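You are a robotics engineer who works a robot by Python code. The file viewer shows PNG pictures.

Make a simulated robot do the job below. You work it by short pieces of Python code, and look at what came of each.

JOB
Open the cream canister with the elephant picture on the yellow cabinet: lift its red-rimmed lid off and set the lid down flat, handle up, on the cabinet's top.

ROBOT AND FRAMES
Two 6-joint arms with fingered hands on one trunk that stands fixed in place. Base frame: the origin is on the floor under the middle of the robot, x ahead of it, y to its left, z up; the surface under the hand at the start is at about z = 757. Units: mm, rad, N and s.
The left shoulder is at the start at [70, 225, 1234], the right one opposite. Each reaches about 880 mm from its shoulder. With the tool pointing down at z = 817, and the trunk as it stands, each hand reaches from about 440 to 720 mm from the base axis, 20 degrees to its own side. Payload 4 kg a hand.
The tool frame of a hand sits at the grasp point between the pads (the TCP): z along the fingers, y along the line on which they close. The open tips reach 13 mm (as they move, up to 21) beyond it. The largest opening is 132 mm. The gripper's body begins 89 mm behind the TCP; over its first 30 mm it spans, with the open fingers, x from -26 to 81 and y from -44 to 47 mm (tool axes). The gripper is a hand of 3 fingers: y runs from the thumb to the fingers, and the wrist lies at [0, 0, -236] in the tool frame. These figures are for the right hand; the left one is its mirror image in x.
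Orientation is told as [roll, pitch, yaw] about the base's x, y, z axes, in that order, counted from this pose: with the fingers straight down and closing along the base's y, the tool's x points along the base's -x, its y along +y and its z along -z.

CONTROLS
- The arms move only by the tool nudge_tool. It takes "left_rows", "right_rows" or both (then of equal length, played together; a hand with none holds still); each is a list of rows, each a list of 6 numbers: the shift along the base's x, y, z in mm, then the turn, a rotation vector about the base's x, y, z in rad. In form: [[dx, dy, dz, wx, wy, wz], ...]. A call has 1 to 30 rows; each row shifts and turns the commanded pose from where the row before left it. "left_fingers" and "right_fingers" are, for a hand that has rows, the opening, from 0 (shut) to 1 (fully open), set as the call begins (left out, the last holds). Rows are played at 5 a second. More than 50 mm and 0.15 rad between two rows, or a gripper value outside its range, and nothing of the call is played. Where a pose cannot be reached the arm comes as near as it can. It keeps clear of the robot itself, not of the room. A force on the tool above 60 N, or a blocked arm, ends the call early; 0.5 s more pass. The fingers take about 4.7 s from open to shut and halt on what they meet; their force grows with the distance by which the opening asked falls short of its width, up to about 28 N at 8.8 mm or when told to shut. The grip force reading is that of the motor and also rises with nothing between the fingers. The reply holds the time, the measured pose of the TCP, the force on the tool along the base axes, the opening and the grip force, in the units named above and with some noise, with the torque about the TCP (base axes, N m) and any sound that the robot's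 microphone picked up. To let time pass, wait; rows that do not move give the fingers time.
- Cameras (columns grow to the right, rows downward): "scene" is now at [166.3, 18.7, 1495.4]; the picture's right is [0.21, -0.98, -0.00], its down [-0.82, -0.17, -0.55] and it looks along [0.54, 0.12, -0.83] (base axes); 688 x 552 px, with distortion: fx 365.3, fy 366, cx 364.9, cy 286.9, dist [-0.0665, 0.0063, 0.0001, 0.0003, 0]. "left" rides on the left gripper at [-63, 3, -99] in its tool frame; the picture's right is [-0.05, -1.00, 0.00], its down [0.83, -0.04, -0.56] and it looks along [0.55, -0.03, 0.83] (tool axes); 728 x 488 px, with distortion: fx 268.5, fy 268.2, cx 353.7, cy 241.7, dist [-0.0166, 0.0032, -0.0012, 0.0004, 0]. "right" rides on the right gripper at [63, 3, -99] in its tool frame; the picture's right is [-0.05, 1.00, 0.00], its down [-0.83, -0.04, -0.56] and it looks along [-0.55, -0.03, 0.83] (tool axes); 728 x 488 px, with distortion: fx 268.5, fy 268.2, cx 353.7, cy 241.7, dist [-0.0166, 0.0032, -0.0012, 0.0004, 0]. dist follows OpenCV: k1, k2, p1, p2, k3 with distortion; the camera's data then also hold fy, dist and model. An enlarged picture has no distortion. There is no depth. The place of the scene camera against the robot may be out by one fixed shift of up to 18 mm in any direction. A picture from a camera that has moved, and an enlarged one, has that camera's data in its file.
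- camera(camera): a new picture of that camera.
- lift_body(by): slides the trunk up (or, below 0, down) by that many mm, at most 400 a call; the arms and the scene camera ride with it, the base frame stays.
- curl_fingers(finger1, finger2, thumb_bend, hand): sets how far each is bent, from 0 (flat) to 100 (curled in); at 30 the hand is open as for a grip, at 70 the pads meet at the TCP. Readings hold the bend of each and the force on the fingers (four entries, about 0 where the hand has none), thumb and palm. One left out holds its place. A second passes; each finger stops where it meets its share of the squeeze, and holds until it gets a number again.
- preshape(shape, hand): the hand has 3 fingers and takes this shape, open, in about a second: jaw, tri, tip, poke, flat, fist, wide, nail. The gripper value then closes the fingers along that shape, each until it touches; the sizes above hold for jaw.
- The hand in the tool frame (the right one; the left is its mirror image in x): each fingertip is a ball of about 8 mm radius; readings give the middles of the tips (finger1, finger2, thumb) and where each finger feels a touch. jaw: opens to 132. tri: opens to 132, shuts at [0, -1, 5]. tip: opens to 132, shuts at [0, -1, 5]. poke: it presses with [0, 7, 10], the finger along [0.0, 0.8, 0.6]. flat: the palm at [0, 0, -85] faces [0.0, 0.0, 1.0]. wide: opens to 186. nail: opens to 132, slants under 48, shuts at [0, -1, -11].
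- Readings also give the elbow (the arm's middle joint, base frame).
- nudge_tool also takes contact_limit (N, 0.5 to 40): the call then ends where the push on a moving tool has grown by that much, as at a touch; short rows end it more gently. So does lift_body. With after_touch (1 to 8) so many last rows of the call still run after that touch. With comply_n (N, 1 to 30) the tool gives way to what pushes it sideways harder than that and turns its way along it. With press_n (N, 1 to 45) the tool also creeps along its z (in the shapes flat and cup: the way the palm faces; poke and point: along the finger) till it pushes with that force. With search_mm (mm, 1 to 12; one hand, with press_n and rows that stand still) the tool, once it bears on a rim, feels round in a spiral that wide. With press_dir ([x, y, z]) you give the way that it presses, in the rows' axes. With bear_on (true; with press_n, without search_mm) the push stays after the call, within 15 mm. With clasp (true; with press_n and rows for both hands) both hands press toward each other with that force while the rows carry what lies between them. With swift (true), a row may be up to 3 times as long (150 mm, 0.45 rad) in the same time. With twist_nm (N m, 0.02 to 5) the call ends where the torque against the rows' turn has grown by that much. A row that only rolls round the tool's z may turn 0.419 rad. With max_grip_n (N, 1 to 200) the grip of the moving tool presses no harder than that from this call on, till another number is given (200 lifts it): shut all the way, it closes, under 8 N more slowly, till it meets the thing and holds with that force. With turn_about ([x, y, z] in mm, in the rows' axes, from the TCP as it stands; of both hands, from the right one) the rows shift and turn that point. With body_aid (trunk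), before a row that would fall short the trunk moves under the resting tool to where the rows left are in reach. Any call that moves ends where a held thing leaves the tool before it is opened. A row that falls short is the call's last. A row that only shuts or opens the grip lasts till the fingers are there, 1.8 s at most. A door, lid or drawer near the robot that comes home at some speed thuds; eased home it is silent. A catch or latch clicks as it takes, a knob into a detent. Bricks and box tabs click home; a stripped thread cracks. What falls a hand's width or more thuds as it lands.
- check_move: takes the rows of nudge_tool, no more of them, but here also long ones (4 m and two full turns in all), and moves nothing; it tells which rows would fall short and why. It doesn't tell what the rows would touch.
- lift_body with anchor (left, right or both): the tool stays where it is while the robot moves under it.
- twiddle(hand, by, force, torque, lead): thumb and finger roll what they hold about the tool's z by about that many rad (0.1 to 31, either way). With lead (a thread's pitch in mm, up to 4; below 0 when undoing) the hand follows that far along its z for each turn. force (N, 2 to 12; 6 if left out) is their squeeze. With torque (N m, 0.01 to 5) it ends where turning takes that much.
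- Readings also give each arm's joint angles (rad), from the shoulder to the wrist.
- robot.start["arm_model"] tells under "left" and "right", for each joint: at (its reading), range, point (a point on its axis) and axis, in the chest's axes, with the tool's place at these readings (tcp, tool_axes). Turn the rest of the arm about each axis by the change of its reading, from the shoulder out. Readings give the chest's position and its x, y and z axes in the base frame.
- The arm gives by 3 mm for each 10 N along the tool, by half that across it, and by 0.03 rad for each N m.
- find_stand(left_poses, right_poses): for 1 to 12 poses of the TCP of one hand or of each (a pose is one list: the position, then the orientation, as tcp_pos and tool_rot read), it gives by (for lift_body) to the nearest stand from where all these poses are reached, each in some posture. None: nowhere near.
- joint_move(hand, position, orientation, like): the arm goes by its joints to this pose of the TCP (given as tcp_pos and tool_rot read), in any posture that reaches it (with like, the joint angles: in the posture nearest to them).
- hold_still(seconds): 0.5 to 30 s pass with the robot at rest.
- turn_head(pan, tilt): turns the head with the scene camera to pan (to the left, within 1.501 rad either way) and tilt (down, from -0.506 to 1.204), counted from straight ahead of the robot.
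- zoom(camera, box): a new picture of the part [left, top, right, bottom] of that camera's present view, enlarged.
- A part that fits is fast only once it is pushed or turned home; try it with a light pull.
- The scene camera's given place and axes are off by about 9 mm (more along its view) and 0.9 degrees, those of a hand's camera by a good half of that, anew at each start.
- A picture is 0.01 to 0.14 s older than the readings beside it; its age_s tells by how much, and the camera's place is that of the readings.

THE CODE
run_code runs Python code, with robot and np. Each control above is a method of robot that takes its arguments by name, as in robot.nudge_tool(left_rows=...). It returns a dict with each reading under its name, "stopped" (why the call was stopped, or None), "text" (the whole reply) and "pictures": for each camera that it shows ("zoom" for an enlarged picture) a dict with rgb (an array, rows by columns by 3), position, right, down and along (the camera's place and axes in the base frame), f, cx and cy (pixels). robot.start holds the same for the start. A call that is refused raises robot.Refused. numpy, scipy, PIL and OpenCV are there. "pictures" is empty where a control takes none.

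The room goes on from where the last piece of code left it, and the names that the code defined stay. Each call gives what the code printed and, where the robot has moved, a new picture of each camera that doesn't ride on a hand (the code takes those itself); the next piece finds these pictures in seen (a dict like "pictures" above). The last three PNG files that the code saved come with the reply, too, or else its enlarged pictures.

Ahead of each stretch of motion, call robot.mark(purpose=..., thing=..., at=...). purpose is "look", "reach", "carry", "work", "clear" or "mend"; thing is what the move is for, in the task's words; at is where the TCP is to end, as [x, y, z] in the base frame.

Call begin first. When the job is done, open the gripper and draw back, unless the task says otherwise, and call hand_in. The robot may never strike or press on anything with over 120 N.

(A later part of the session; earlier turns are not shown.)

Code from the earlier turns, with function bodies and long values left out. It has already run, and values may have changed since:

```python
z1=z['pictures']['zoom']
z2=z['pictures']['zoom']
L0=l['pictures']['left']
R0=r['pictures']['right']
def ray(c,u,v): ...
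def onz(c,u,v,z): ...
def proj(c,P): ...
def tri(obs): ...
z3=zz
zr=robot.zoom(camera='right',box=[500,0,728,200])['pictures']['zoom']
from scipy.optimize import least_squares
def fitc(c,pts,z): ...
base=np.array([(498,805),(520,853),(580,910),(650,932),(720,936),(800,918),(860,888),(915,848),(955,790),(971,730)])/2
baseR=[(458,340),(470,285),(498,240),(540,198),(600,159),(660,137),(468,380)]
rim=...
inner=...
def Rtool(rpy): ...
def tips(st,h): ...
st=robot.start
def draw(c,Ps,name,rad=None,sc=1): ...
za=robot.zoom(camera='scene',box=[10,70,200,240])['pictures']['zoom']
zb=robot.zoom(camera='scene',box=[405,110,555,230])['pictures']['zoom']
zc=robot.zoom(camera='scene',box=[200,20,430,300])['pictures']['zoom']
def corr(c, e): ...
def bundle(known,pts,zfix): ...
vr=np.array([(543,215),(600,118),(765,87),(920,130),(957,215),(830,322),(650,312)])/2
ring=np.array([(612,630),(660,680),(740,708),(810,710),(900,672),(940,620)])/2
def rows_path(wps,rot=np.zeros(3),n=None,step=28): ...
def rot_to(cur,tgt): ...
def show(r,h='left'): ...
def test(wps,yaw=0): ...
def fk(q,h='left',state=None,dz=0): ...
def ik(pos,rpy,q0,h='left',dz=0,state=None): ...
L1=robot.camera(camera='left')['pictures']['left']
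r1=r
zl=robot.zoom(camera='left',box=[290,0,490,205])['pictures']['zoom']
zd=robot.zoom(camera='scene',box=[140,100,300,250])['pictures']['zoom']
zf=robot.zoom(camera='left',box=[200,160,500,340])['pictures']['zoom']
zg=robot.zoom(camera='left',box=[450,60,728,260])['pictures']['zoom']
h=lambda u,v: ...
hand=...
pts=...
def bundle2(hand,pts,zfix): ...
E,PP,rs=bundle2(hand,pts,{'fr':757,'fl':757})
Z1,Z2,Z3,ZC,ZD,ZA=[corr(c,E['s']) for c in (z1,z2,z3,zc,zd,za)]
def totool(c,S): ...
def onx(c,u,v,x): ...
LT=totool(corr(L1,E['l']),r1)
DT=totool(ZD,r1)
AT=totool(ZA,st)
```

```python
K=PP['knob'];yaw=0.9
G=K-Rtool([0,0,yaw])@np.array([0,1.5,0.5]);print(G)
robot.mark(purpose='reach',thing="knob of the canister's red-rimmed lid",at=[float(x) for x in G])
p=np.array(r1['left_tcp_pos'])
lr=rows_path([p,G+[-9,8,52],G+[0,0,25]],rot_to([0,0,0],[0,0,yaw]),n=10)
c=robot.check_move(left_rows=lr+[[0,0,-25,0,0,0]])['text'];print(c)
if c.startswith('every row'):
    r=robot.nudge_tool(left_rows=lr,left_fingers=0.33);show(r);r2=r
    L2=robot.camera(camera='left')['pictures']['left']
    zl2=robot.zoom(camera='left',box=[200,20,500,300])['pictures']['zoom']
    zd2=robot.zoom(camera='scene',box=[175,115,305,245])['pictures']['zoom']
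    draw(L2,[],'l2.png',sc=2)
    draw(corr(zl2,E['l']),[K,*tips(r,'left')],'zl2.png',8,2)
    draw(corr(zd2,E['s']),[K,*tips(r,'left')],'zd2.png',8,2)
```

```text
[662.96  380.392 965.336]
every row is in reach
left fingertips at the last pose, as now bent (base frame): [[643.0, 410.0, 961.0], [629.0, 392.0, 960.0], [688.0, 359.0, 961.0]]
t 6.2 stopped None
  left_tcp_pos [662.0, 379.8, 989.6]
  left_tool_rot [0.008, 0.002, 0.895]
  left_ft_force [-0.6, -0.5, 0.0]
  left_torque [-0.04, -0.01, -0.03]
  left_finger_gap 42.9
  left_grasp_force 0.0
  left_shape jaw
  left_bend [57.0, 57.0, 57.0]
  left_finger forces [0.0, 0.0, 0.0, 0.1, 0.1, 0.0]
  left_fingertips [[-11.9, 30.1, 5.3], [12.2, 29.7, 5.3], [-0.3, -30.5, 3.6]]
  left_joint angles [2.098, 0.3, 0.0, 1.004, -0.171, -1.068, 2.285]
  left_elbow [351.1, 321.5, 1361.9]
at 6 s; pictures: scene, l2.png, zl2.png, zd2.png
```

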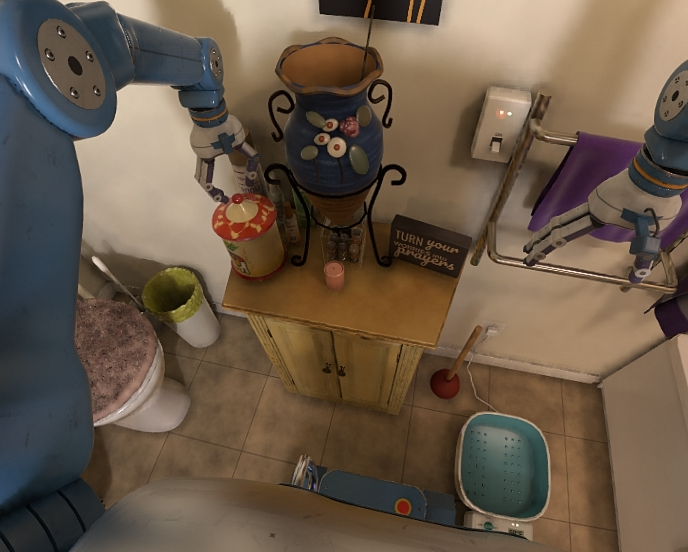

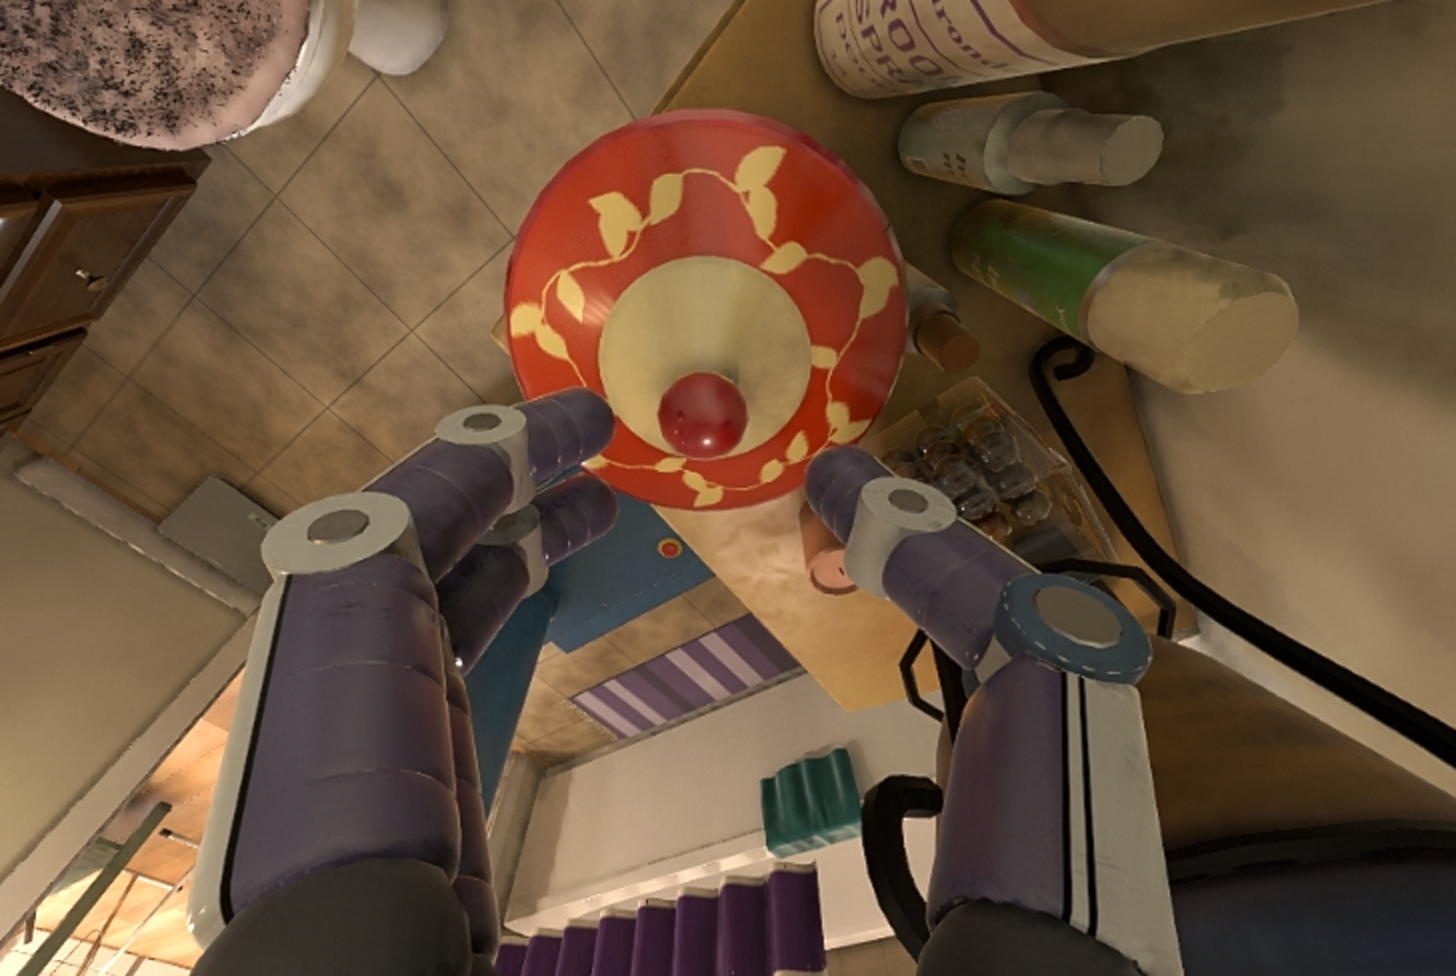

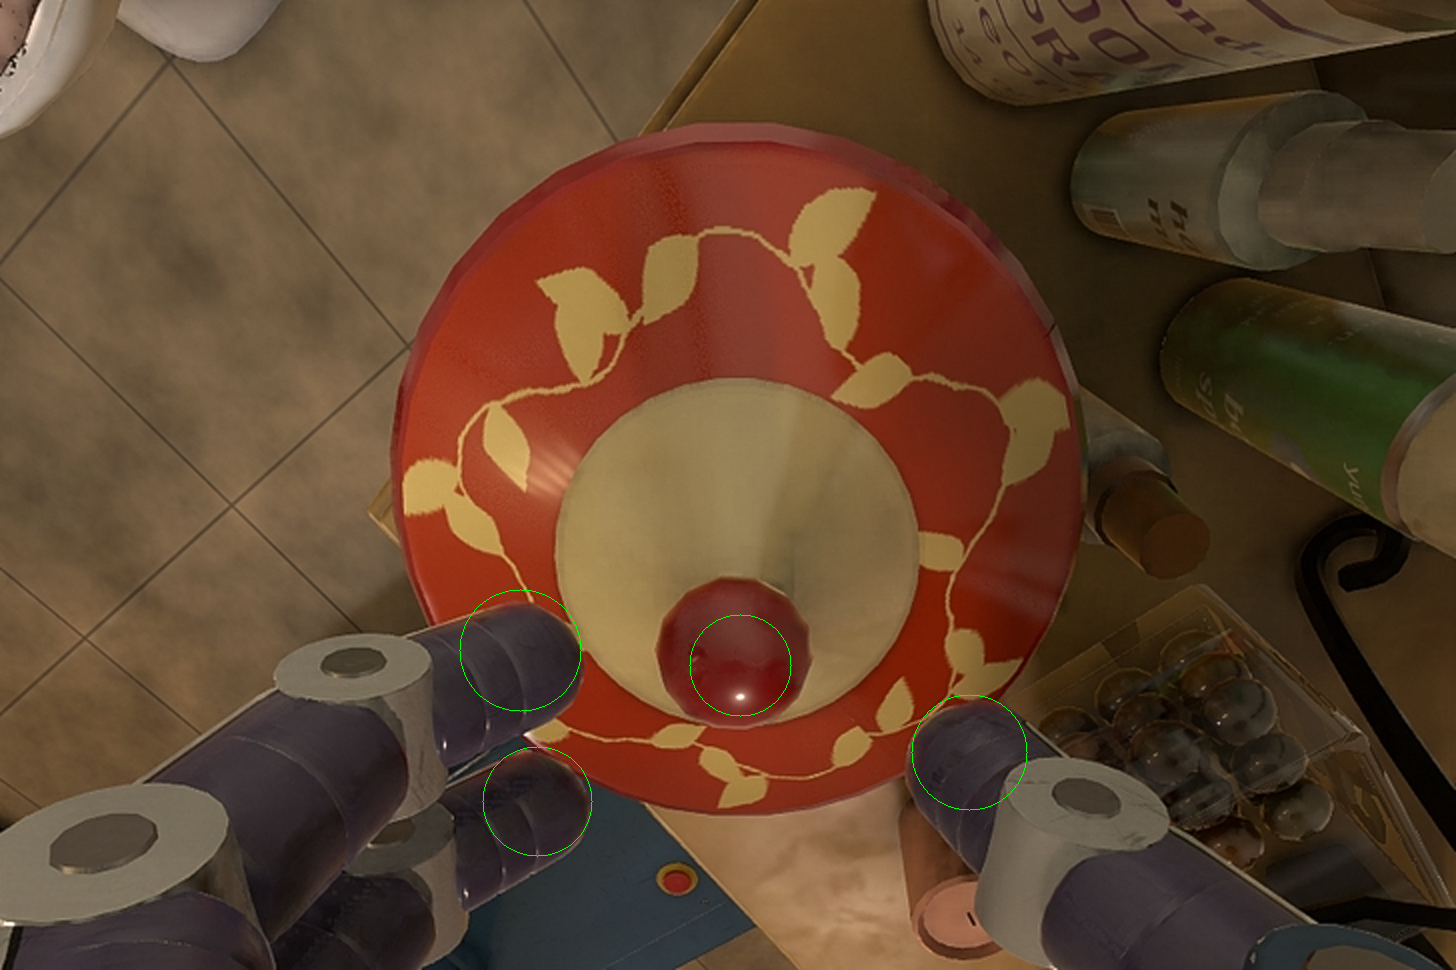

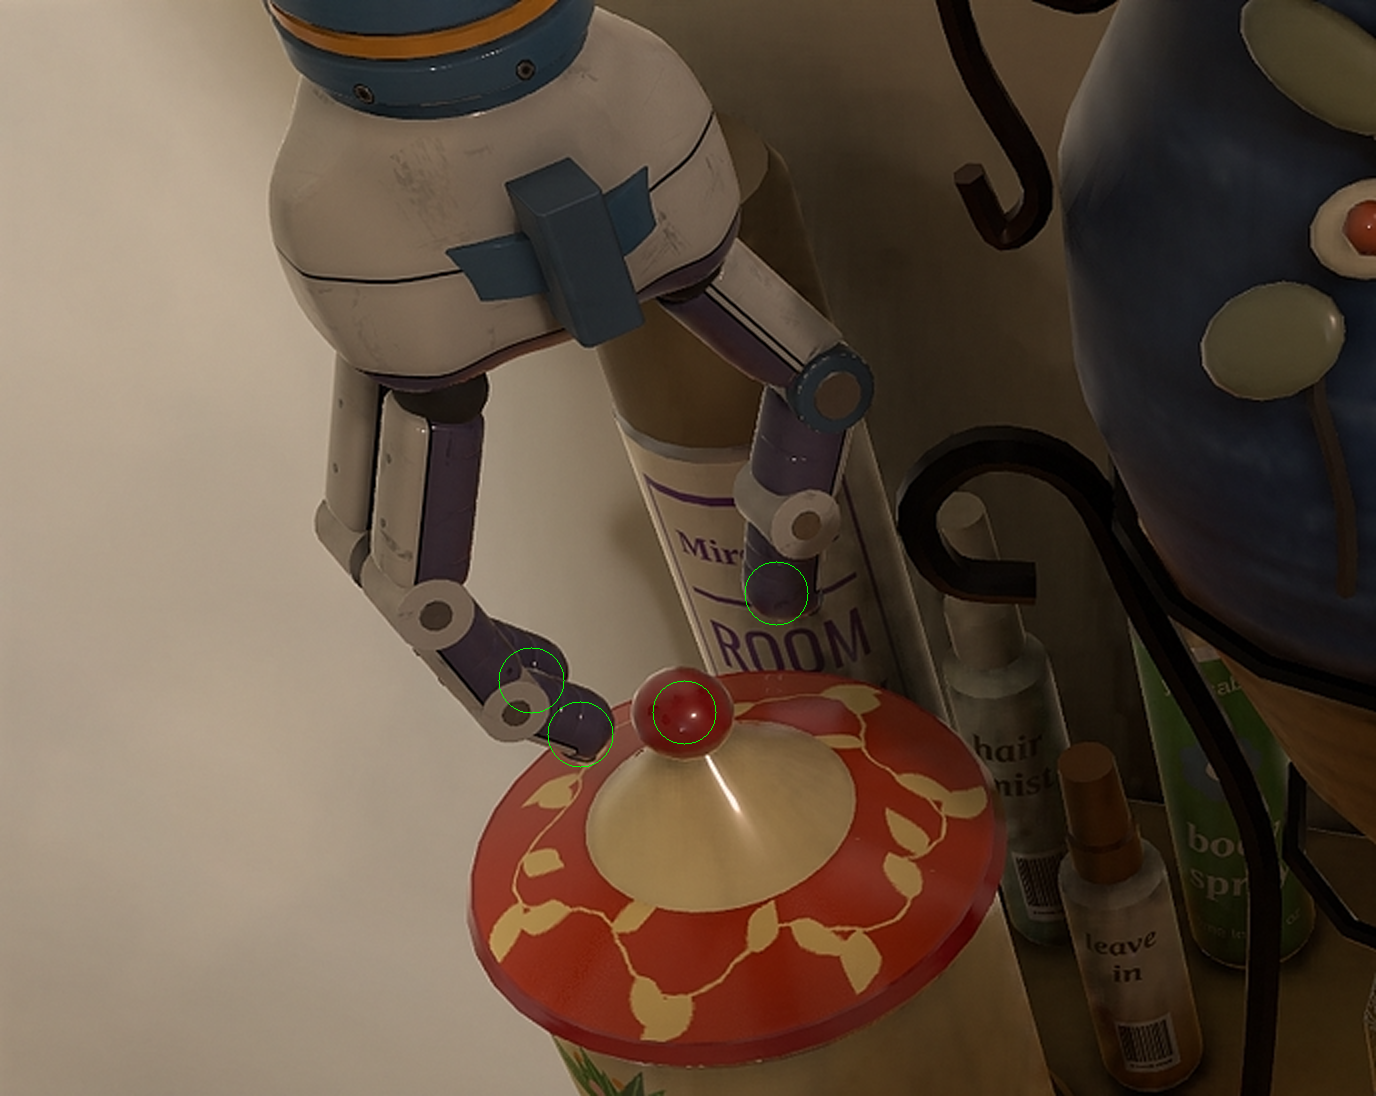

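```python
hand+= [('s',zd2,r2,'left',1,h(580,728)),('s',zd2,r2,'left',2,h(780,588)),('s',zd2,r2,'left',0,h(535,673)),
('l',zl2,r2,'left',0,h(523,661)),('l',zl2,r2,'left',1,h(536,805)),('l',zl2,r2,'left',2,h(964,757))]
pts['knob']+=[('l',zl2,h(734,651)),('s',zd2,h(683,712))]
pts['leafD']+=[('l',zl2,h(526,491))]
pts['leafE']+=[('l',zl2,h(536,282))]
pts['leafB']+=[('l',zl2,h(405,513))]
pts['leafF']+=[('l',zl2,h(1022,660))]
pts['leafC']+=[('l',zl2,h(905,676))]
pts['fl']+=[('l',zl2,h(370,513))]
pts['wick']+=[('l',zl2,h(972,924))]
pts['fr']+=[('l',L2,h(846,710))]
E,PP,rs=bundle2(hand,pts,{'fr':757,'fl':757});print(E,rs.cost)
for n in PP: print(n,PP[n])
print(tri([(corr(zl2,E['l']),*h(734,651)),(corr(zd2,E['s']),*h(683,712))]))
Z1,Z2,Z3,ZC,ZD,ZA=[corr(c,E['s']) for c in (z1,z2,z3,zc,zd,za)]
for n,p in dict(fl=(68,424),fr=(553,513),br=(614,285),l2=(90,340),candle=(325,380),footL=(237,335),footR=(437,336),sign1=(443,312),sign2=(598,362),back=(425,240)).items():
    print(n,onz(Z2,*p,757))
p0=np.array(r2['left_tcp_pos'])
def test(wps,yaw=0):
    d=np.diff(np.array([p0]+wps,float),axis=0)
    rows=[[*map(float,x),0,0,yaw/len(d)] for x in d]
    return robot.check_move(left_rows=rows)['text'].split('\n')[0]
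for y in (30,45,55,70):
    print(y,test([[560,380,1000],[545,300,990],[545,200,950],[595,y,900],[600,y,850],[600,y,810]]))
```

```text
{'s': array([-2.944, -2.178, 11.656, -0.011,  0.015, -0.003]), 'l': array([-2.82 , -1.825, -6.9  , -0.002,  0.004, -0.001]), 'r': array([-3.709,  0.695,  5.858, -0.005, -0.005, -0.007]), 't': array([ 0.401, -2.156])} 34.640021673069185
fr [519.314 -71.377 755.759]
fl [520.007 425.538 754.584]
wick [627.472 179.628 829.438]
seam [635.321 319.338 773.401]
knob [661.511 382.597 964.02 ]
leafA [619.928 332.384 917.814]
leafB [611.808 425.345 916.328]
leafC [674.877 342.93  926.039]
leafD [637.841 416.082 926.296]
leafE [661.025 440.275 919.88 ]
leafF [696.189 326.671 916.501]
leafG [635.783 357.577 929.707]
curlend [ 663.753  279.009 1023.884]
curlout [ 656.592  305.97  1033.953]
(array([661.848, 383.056, 964.233]), [np.float64(0.3988350562637661), np.float64(0.3988350562637286)])
fl [518.191 424.701 757.   ]
fr [521.831 -73.503 757.   ]
br [ 822.072 -115.899  757.   ]
l2 [622.599 444.744 757.   ]
candle [625.187 179.705 757.   ]
footL [662.616 289.218 757.   ]
footR [707.287  72.578 757.   ]
sign1 [741.748  71.654 757.   ]
sign2 [ 709.284 -104.734  757.   ]
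back [844.947 111.027 757.   ]
30 left hand would fall short: row 4, 5, 6 (row 4: the arm would meet the robot's body; short by 85.0 mm and 0.0 rad; the last pose is in reach with the trunk moved by 50.0 mm; with body_aid the robot looks for a place from which the rows are in reach)
45 left hand would fall short: row 4, 5, 6 (row 4: the arm would meet the robot's body; short by 65.0 mm and 0.0 rad; another posture of the arm reaches the last pose; with body_aid the robot looks for a place from which the rows are in reach)
55 left hand would fall short: row 4, 5 (row 4: the arm would meet the robot's body; short by 52.0 mm and 0.0 rad; another posture of the arm reaches the last pose; with body_aid the robot looks for a place from which the rows are in reach)
70 left hand would fall short: row 4, 5 (row 4: the arm would meet the robot's body; short by 28.0 mm and 0.0 rad; another posture of the arm reaches the last pose; with body_aid the robot looks for a place from which the rows are in reach)
at 6 s; pictures: scene
```

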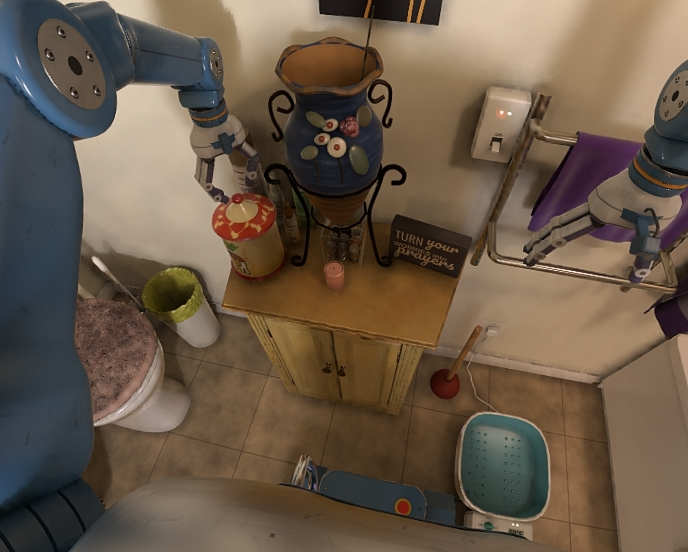

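```python
import re
q=np.array(r2['left_joint angles'])
def test2(wps,rot=(0,0,0)):
    d=np.diff(np.array([p0]+wps,float),axis=0)
    rows=[[*map(float,x),0,0,0] for x in d];rows[0][3:]=rot
    return robot.check_move(left_rows=rows)['text'].split('\n')[0]
for x in (570,600,620):
  for z in (930,900,870,840,810,760):
    lo,hi=0,140
    while hi-lo>4:
        m=(lo+hi)/2
        if test2([[560,300,980],[x,150,z],[x,m,z]]).startswith('every'): hi=m
        else: lo=m
    print(x,z,hi,ik(np.array([x-20,hi,z+11]),[0,-0.02,.9],q)[0])
```

```text
570 930 109.375 [ 2.26  -0.344 -0.     1.569  0.318 -0.679  2.491]
570 900 100.625 [ 2.186 -0.359 -0.     1.537  0.317 -0.635  2.512]
570 870 89.6875 [ 2.107 -0.376  0.     1.492  0.305 -0.599  2.545]
570 840 78.75 [ 2.023 -0.389  0.     1.436  0.276 -0.569  2.59 ]
570 810 63.4375 [ 1.933 -0.406  0.     1.361  0.233 -0.551  2.654]
570 760 15.3125 [ 1.748 -0.461  0.     1.149 -3.034  0.58   5.977]
600 930 85.3125 [ 2.18  -0.357 -0.     1.388  0.263 -0.772  2.578]
600 900 74.375 [ 2.105 -0.374  0.     1.348  0.252 -0.735  2.609]
600 870 63.4375 [ 2.025 -0.387  0.     1.297  0.229 -0.705  2.648]
600 840 52.5 [ 1.939 -0.396 -0.     1.233  0.191 -0.683  2.694]
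600 810 35.0 [ 1.842 -0.413 -0.     1.14   0.141 -0.679  2.761]
600 760 2.1875 [ 1.647 -0.433 -0.     0.92   0.019 -0.715  2.889]
620 930 65.625 [ 2.114 -0.368 -0.     1.244  0.226 -0.845  2.64 ]
620 900 54.6875 [ 2.038 -0.382 -0.     1.199  0.207 -0.813  2.673]
620 870 41.5625 [ 1.954 -0.397  0.     1.136  0.177 -0.792  2.717]
620 840 28.4375 [ 1.862 -0.407 -0.     1.057  0.135 -0.781  2.768]
620 810 2.1875 [ 1.741 -0.433 -0.     0.916  0.072 -0.807  2.849]
620 760 2.1875 [ 1.569 -0.405 -0.     0.753 -0.028 -0.81   2.895]
at 6 s; pictures: scene
```

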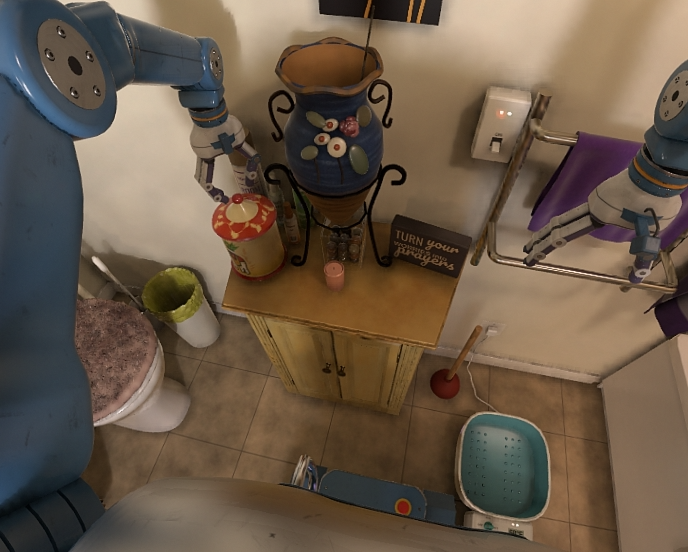

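```python
K=np.array([661.7,382.8,964.1])
G=K-Rtool([0,0,yaw])@np.array([0,1.5,0.0]);print(G)
robot.mark(purpose='reach',thing="knob of the canister's red-rimmed lid",at=[float(x) for x in G])
lr=rows_path([np.array(r2['left_tcp_pos'])+[.4,.3,.3],G],n=5)
r=robot.nudge_tool(left_rows=lr,contact_limit=5);show(r)
if r['stopped'] is None:
    r=robot.nudge_tool(left_rows=[[0]*6],left_fingers=0,max_grip_n=15);print(r['text']);r3=r
zl3=robot.zoom(camera='left',box=[200,60,500,340])['pictures']['zoom']
zd3=robot.zoom(camera='scene',box=[175,135,305,265])['pictures']['zoom']
draw(corr(zl3,E['l']),[K],'zl3.png',12,2)
draw(corr(zd3,E['s']),[K],'zd3.png',12,2)
```

```text
[662.875 381.868 964.1  ]
t 7.8 stopped None
  left_tcp_pos [661.7, 383.0, 964.9]
  left_tool_rot [0.006, 0.003, 0.901]
  left_ft_force [-0.3, 0.6, 0.0]
  left_torque [-0.02, 0.0, 0.01]
  left_finger_gap 42.9
  left_grasp_force 0.0
  left_shape jaw
  left_bend [57.0, 57.0, 57.0]
  left_finger forces [0.1, 0.0, 0.0, 0.0, 0.1, 0.0]
  left_fingertips [[-11.9, 30.1, 5.3], [12.2, 29.7, 5.3], [-0.3, -30.5, 3.6]]
  left_joint angles [2.049, 0.307, 0.0, 0.993, -0.161, -1.028, 2.279]
  left_elbow [358.6, 322.1, 1350.6]
time: 9.6
left_tcp_pos: [661.7, 382.9, 964.7]
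left_tool_rot: [0.006, 0.003, 0.901]
left_ft_force: [0.4, 0.3, -1.0]
left_mean force: [-0.12, -0.09, 0.23]
left_torque: [0.01, 0.01, -0.03]
left_finger_gap: 15.8
left_grasp_force: 14.8
left_shape: jaw
left_bend: [66.0, 66.0, 65.0]
left_finger forces: [6.9, 6.5, 0.1, 0.1, 13.9, 0.1]
left_fingertips: [[-12.3, 14.7, 4.6], [12.3, 15.0, 4.6], [0.1, -15.4, 3.7]]
left_touch: [[-7.8, 10.9, 5.6], [8.2, 10.4, 4.5], [0.2, -10.4, 4.2]]
left_joint angles: [2.049, 0.307, 0.0, 0.993, -0.161, -1.028, 2.279]
left_elbow: [358.6, 322.1, 1350.6]
right_tcp_pos: [527.3, -221.0, 1084.3]
right_tool_rot: [0.015, 0.02, -0.042]
right_ft_force: [-0.3, -0.1, 0.2]
right_mean force: [0.1, 0.23, -0.1]
right_torque: [-0.01, 0.0, 0.0]
right_finger_gap: 132.0
right_grasp_force: 0.1
right_shape: jaw
right_bend: [30.0, 30.0, 30.0]
right_finger forces: [0.0, 0.0, 0.0, 0.0, 0.0, 0.0]
right_fingertips: [[11.7, 73.9, 4.6], [-12.6, 74.1, 4.8], [0.8, -75.1, 4.0]]
right_joint angles: [2.677, -0.003, 0.0, 1.791, 0.023, -0.887, -1.541]
right_elbow: [239.2, -223.8, 1509.2]
left joints allow a turn about the tool's z of: [5.236, -0.698]
trunk travel left (down, up): [-767.0, 73.0]
chest position: [24.1, -0.1, 1233.4]
chest axes: [[0.9998, -0.0001, -0.0197], [0.0001, 1.0, -0.0001], [0.0197, 0.0001, 0.9998]]
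head pan, tilt: [0.208, 0.967]
at 10 s; pictures: scene, zl3.png, zd3.png
```

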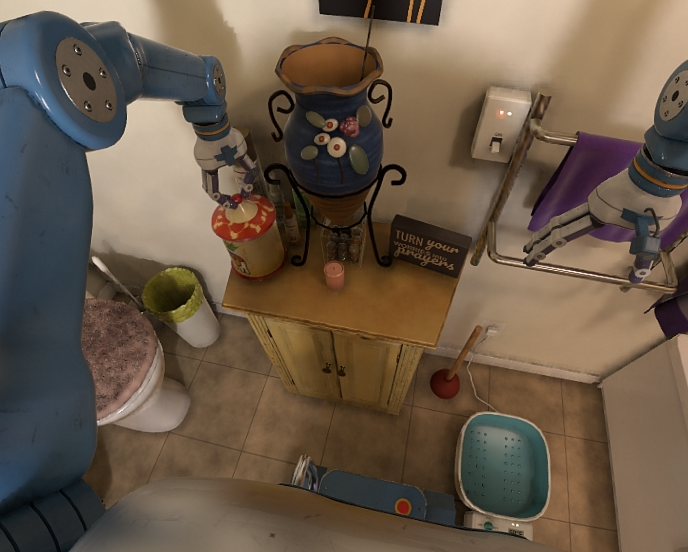

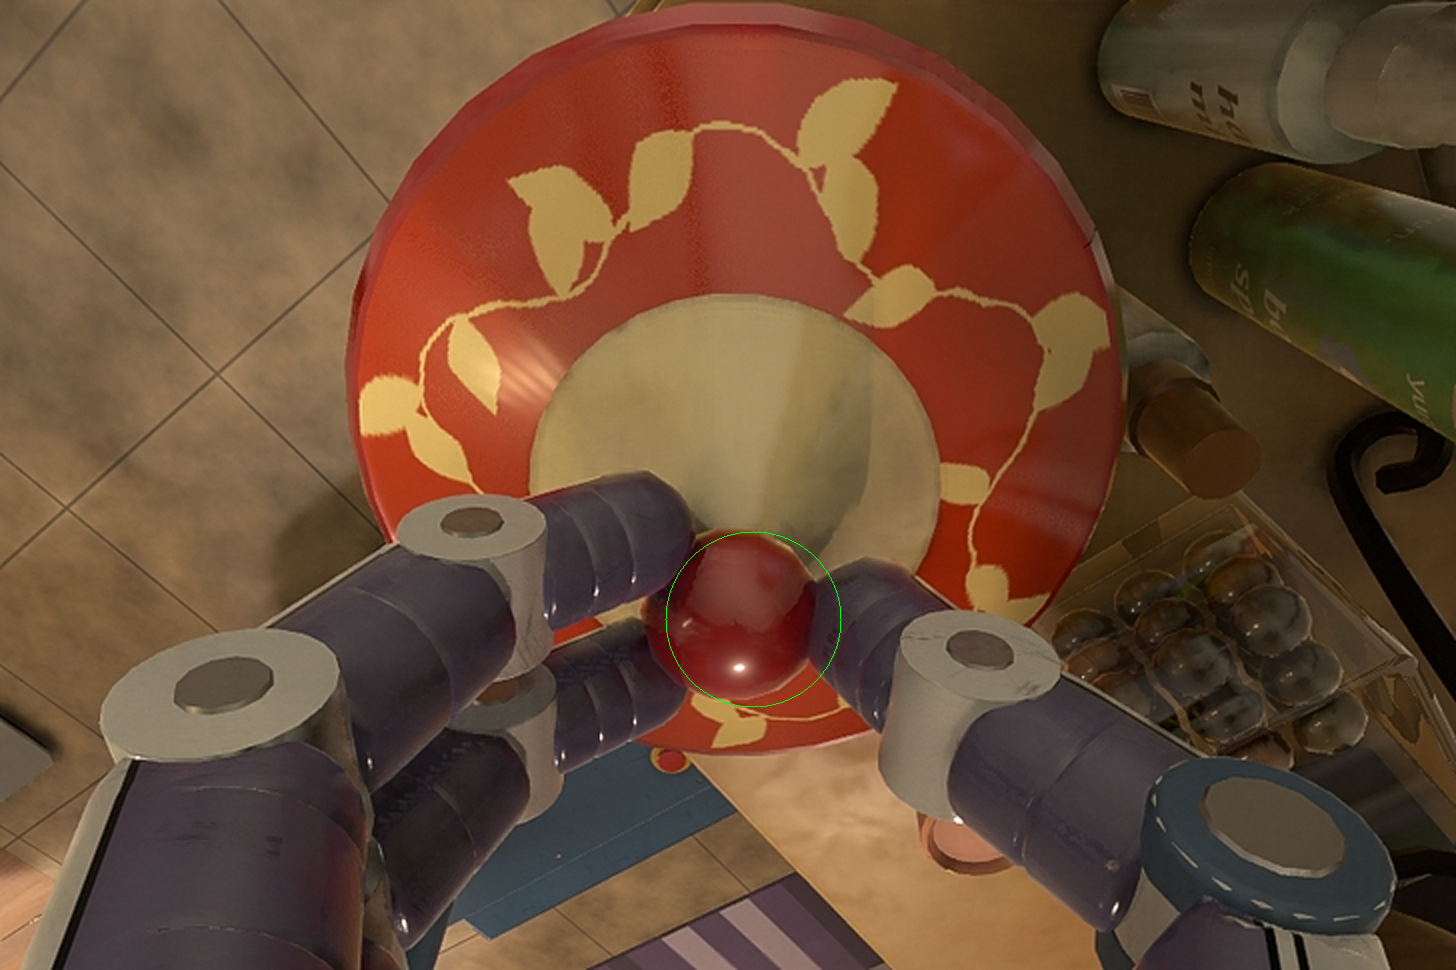

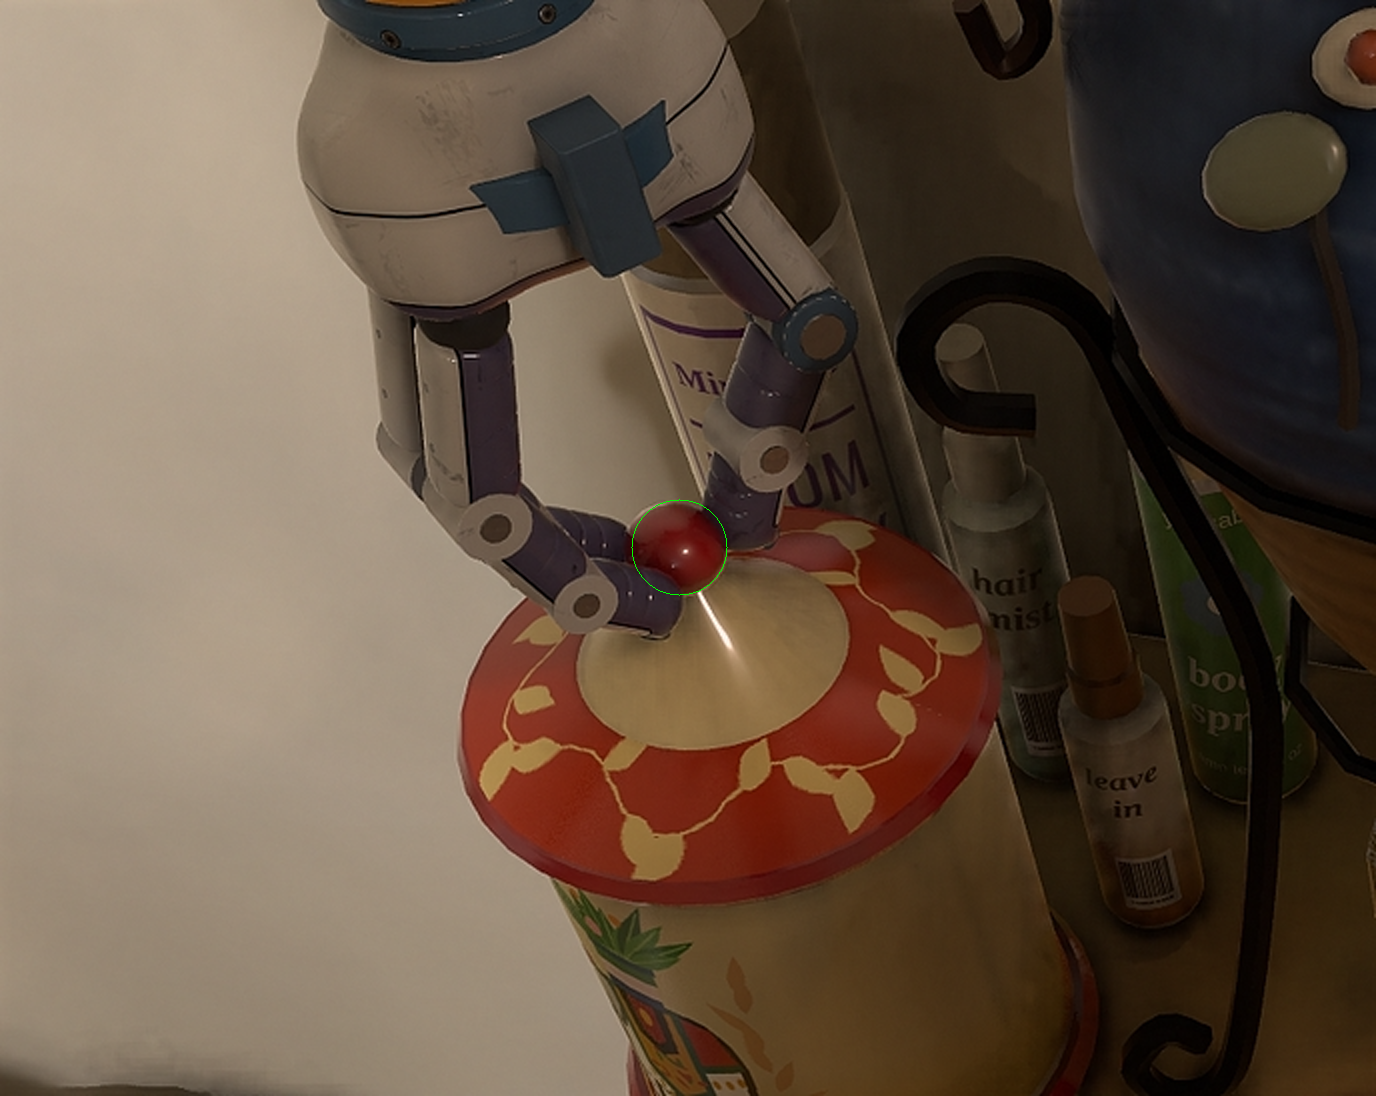

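```python
robot.mark(purpose='carry',thing="red-rimmed lid",at=[606,58,815])
lr=rows_path([[0,0,0],[0,0,42]],n=8)
r=robot.nudge_tool(left_rows=lr,contact_limit=9);show(r);r4=r
print([l for l in r['text'].split('\n') if 'sound' in l or 'heard' in l])
zl4=robot.zoom(camera='left',box=[200,60,500,340])['pictures']['zoom']
zd4=robot.zoom(camera='scene',box=[190,170,320,300])['pictures']['zoom']
draw(zl4,[],'zl4.png',12,1)
draw(zd4,[],'zd4.png',12,2)
```

```text
t 12.1 stopped None
  left_tcp_pos [661.9, 382.3, 1006.5]
  left_tool_rot [0.006, 0.003, 0.901]
  left_ft_force [0.1, -0.6, -3.0]
  left_torque [0.01, -0.01, -0.01]
  left_finger_gap 16.1
  left_grasp_force 15.5
  left_shape jaw
  left_bend [66.0, 66.0, 65.0]
  left_finger forces [6.9, 6.9, 0.0, 0.1, 14.0, 0.1]
  left_fingertips [[-12.3, 14.7, 4.6], [12.3, 15.0, 4.6], [0.1, -15.4, 3.7]]
  left_touch [[-8.3, 11.5, 4.9], [8.8, 11.1, 5.8], [1.0, -10.5, 3.9]]
  left_joint angles [2.126, 0.307, 0.0, 0.997, -0.176, -1.1, 2.288]
  left_elbow [347.5, 320.9, 1367.1]
[]
at 12 s; pictures: scene, zl4.png, zd4.png
```

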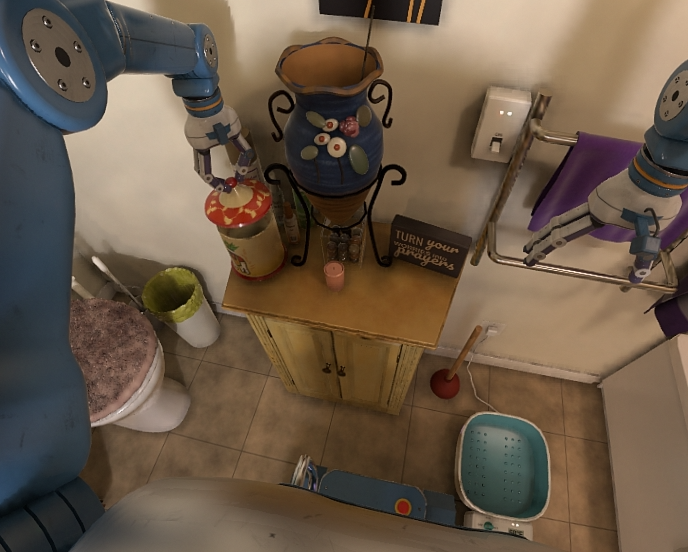

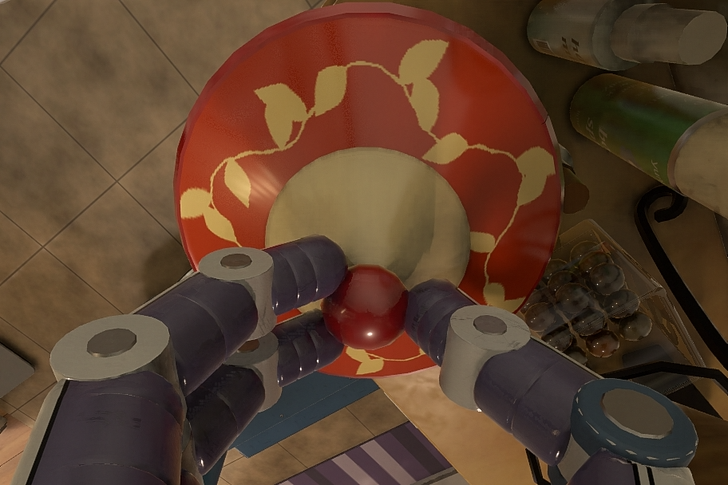

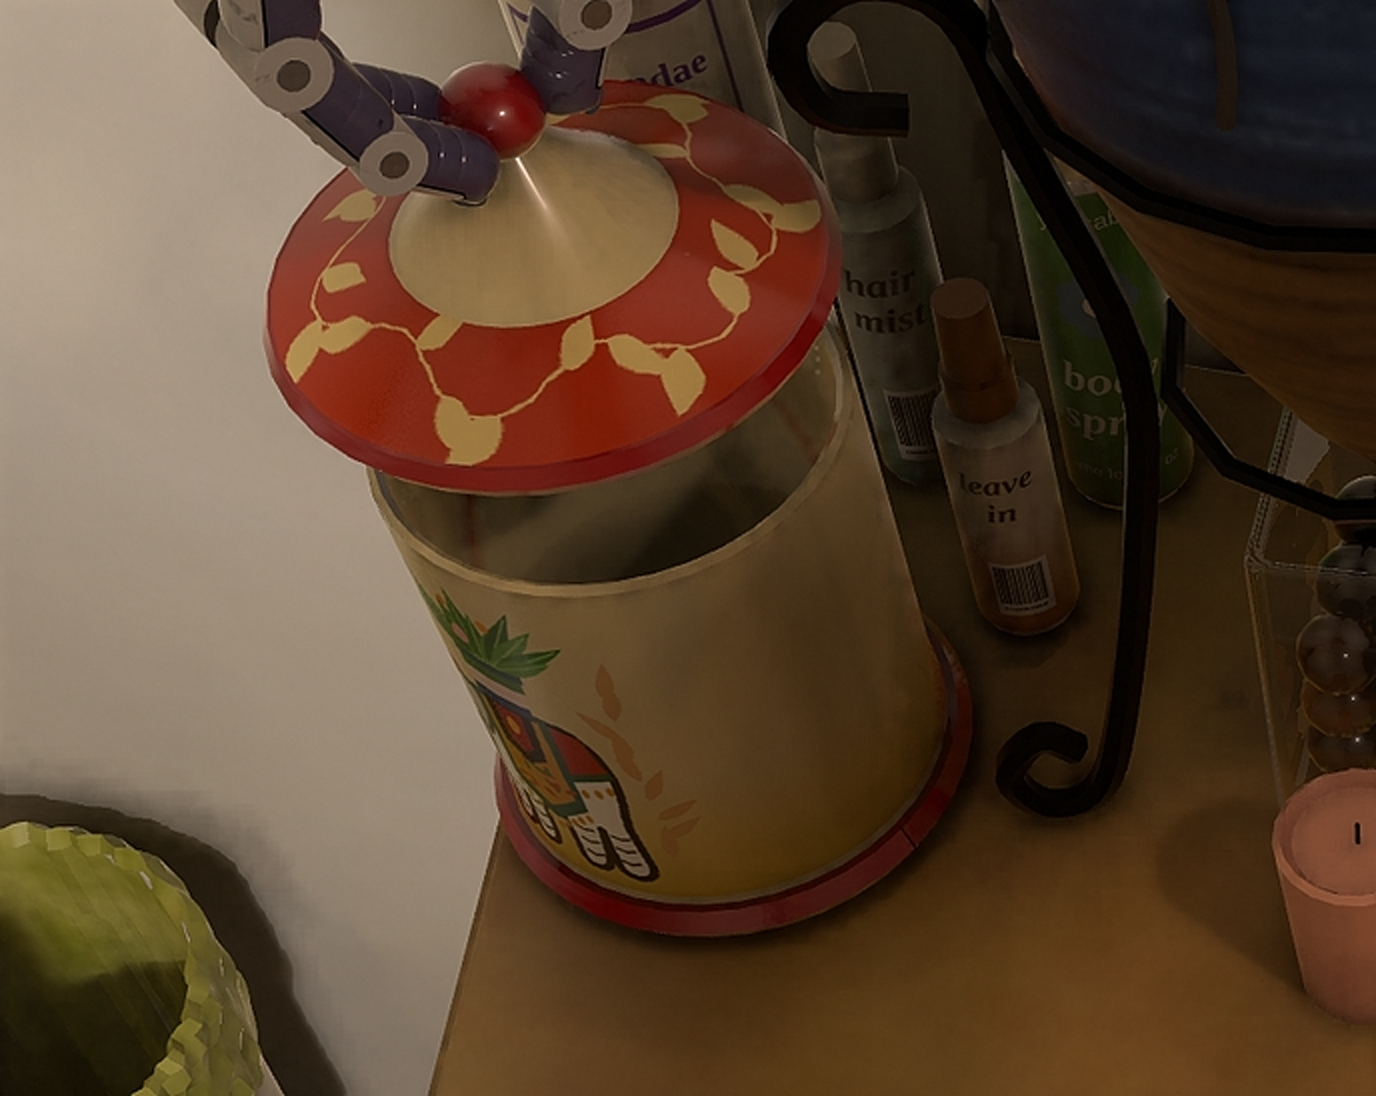

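```python
L4=robot.camera(camera='left')['pictures']['left'];draw(L4,[],'l4.png',sc=2)
L2c=corr(L2,E['l']);ZG=corr(zg,E['l'])
def fit3(obs,z0):
    def f(x):
        return [np.linalg.norm(onz(c,*p,x[2])[:2]-x[:2])-x[3] for c,p in obs]
    r=least_squares(f,[745,195,z0,80]);return r.x,np.abs(r.fun).max()
up=[(ZC,p) for p in ring]+[(L2c,h(*p)) for p in ((1180,866),(1300,838),(1400,830),(1450,838))]+[(ZG,h(*p)) for p in ((1345,850),(1350,760),(1420,440))]
print('upper ring',fit3(up,1010))
lo=[(ZC,h(*p)) for p in ((690,785),(718,816),(770,832),(828,826),(873,803),(890,765))]+[(ZG,h(*p)) for p in ((815,432),(950,480),(815,65))]+[(L2c,h(*p)) for p in ((1140,573),(1167,606),(906,663),(915,700))]
print('lower ring',fit3(lo,900))
U=fit3(up,1010)[0]
# vase profile from silhouettes
for p in ((582,490),(955,490),(590,570),(543,215),(957,215),(620,320),(518,350),(992,310),(650,690),(700,760)):
    o,w=ray(ZC,*h(*p));t=((U[:2]-o[:2])@w[:2])/(w[:2]@w[:2]);P=o+t*w;print(p,P,np.linalg.norm(P[:2]-U[:2]))
print('curlR',onz(ZC,*h(1036,640),1034),onz(ZC,*h(988,657),1024))
print('footR',tri([(Z2,437,322),(corr(zr,E['r']),55,405)]))
cd=[h(*p) for p in ((733,980),(770,948),(809,975),(772,1007))]
print('candle',fitc(ZC,cd,828))
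```

```text
upper ring (array([ 734.732,  196.851, 1006.794,   83.382]), np.float64(34.27168068133315))
lower ring (array([704.003, 182.434, 932.813,  57.834]), np.float64(1.4472326078157849))
(582, 490) [ 699.094  272.104 1091.245] 83.26481143513398
(955, 490) [ 747.761  103.032 1083.434] 94.71962199164595
(590, 570) [ 696.925  275.335 1047.601] 87.11444903339067
(543, 215) [ 702.462  266.896 1212.151] 77.12064952848762
(957, 215) [ 747.843  108.874 1207.672] 88.94892052287975
(620, 320) [ 714.303  246.36  1166.425] 53.5581168580043
(518, 350) [ 690.53   284.357 1161.931] 98.0356534040653
(992, 310) [ 747.271   91.735 1171.61 ] 105.86167325298119
(650, 690) [707.049 259.387 963.841] 68.38854922648056
(700, 760) [717.364 240.351 904.31 ] 46.83879995559855
curlR [ 709.279   53.204 1034.   ] [ 703.678   75.429 1024.   ]
footR (array([698.741,  72.387, 792.176]), [np.float64(1.2362425971633397), np.float64(1.2362425971633242)])
candle (array([626.001, 178.992,  22.109]), np.float64(0.47703072597099805))
at 12 s; pictures: l4.png
```

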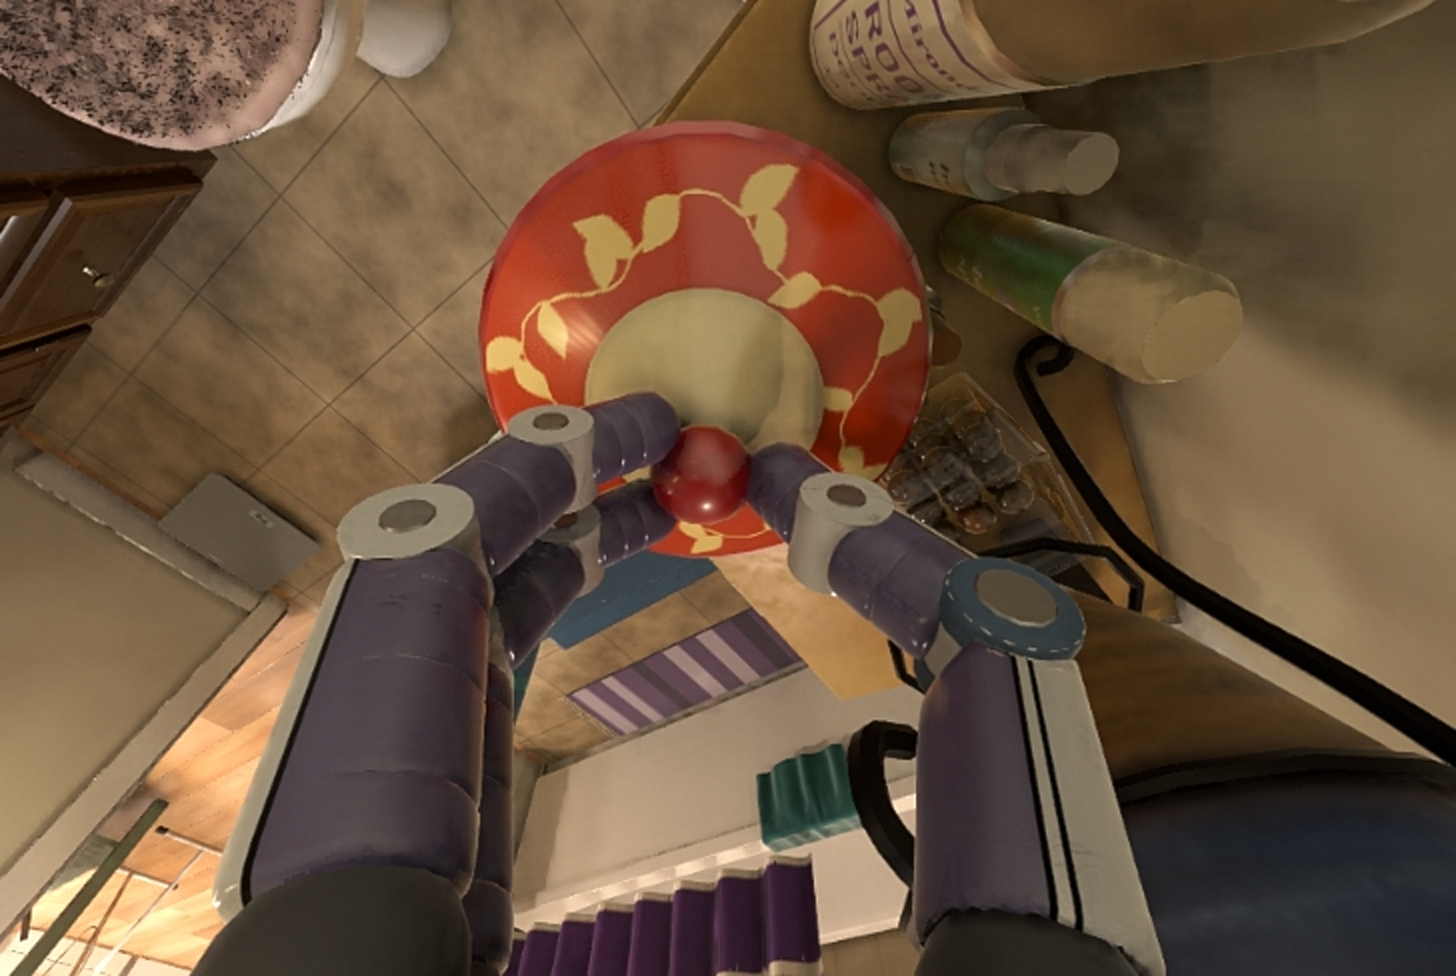

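```python
V=np.array([704,183.])
for z in (1035,1042,1050):print(z,fitc(ZC,ring,z))
for z in (1220,1228):print(z,fitc(ZC,vr,z))
for p in ((582,490),(955,490),(590,570),(620,320),(518,350),(992,310),(555,495),(650,690),(700,760)):
    o,w=ray(ZC,*h(*p));t=((V-o[:2])@w[:2])/(w[:2]@w[:2]);P=o+t*w;print(p,P,np.linalg.norm(P[:2]-V))
# right leg in its radial plane
def onplane(c,p,A,B):
    o,w=ray(c,*p);n=np.array([-(B-A)[1],(B-A)[0]]);return o+w*((A-o[:2])@n)/(w[:2]@n)
A_L=np.array([656.6,306]);dl=(A_L-V)/np.linalg.norm(A_L-V)
legL=np.array([onplane(ZC,h(*p),V,A_L) for p in ((567,652),(530,650),(513,622),(530,592),(570,588),(605,620),(640,680),(672,750),(675,820),(668,900),(655,955),(625,963),(613,945),(640,932))])
prof=np.c_[(legL[:,:2]-V)@dl,legL[:,2]];print(prof)
dr=np.array([699,72.])-V;dr/=np.linalg.norm(dr)
legR=np.c_[V+prof[:,:1]*dr,prof[:,1]]
def dens(P,s=5):
    out=[]
    for a,b in zip(P[:-1],P[1:]):
        n=int(np.linalg.norm(b-a)/s)+1;out+=list(a+(b-a)*np.linspace(0,1,n,endpoint=False)[:,None])
    return np.array(out+[P[-1]])
def rev(c,pr):
    pr=dens(np.array(pr,float));a=np.linspace(0,2*np.pi,90,endpoint=False)
    return np.concatenate([np.c_[c[0]+r*np.cos(a),c[1]+r*np.sin(a),np.full(len(a),z)] for r,z in pr])
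vase=rev(V,[(5,900),(25,915),(62,930),(62,937),(50,965),(68,1000),(86,1038),(88,1060),(100,1075),(103,1120),(95,1160),(68,1185),(90,1215),(90,1235)])
candle=rev((626,179),[(21,755),(23,830),(0,834)])
can=rev((664,385),[(72,755),(72,775),(65,778),(65,912)])
sign=np.concatenate([dens(np.array([[738,72,z],[706,-105,z]],float)) for z in range(755,880,8)])
mb=np.concatenate([dens(np.array([[650,222,z],[668,130,z],[760,150,z]],float)) for z in range(755,870,8)])
OB=dict(vase=vase,candle=candle,can=can,sign=sign,box=mb,legL=dens(legL),legR=dens(legR))
draw(ZC,np.concatenate([OB['legR'],OB['legL'],vase[::37],mb[::11],sign[::7]]),'m.png',sc=2)
```

```text
1035 (array([714.866, 185.137,  83.972]), np.float64(1.3855412327285421))
1042 (array([706.484, 182.631,  82.672]), np.float64(1.3640785308541723))
1050 (array([696.905, 179.766,  81.185]), np.float64(1.3395497301467003))
1220 (array([719.273, 186.11 ,  87.908]), np.float64(7.636984973225566))
1228 (array([702.921, 181.231,  85.273]), np.float64(7.408067484057412))
(582, 490) [ 668.634  257.679 1114.185] 82.63020024365419
(955, 490) [ 715.723   98.583 1105.952] 85.22713447861895
(590, 570) [ 666.566  260.71  1073.092] 86.25653954389915
(620, 320) [ 683.159  233.51  1184.889] 54.64049297360881
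(518, 350) [ 660.471  269.173 1180.832] 96.54325344091559
(992, 310) [ 715.342   87.926 1189.163] 95.74809220474816
(555, 495) [ 661.665  267.568 1114.979] 94.57237052582637
(650, 690) [676.226 245.743 994.071] 68.61511176274436
(700, 760) [686.088 227.865 937.829] 48.30804112788828
[[ 105.905 1021.172]
 [ 123.402 1024.766]
 [ 127.849 1042.578]
 [ 116.355 1058.824]
 [  97.525 1058.84 ]
 [  84.304 1038.24 ]
 [  72.842  998.403]
 [  62.62   947.104]
 [  67.609  891.768]
 [  80.478  820.771]
 [  95.708  766.669]
 [ 115.981  762.166]
 [ 120.6    782.694]
 [ 101.868  792.55 ]]
at 12 s; pictures: m.png
```

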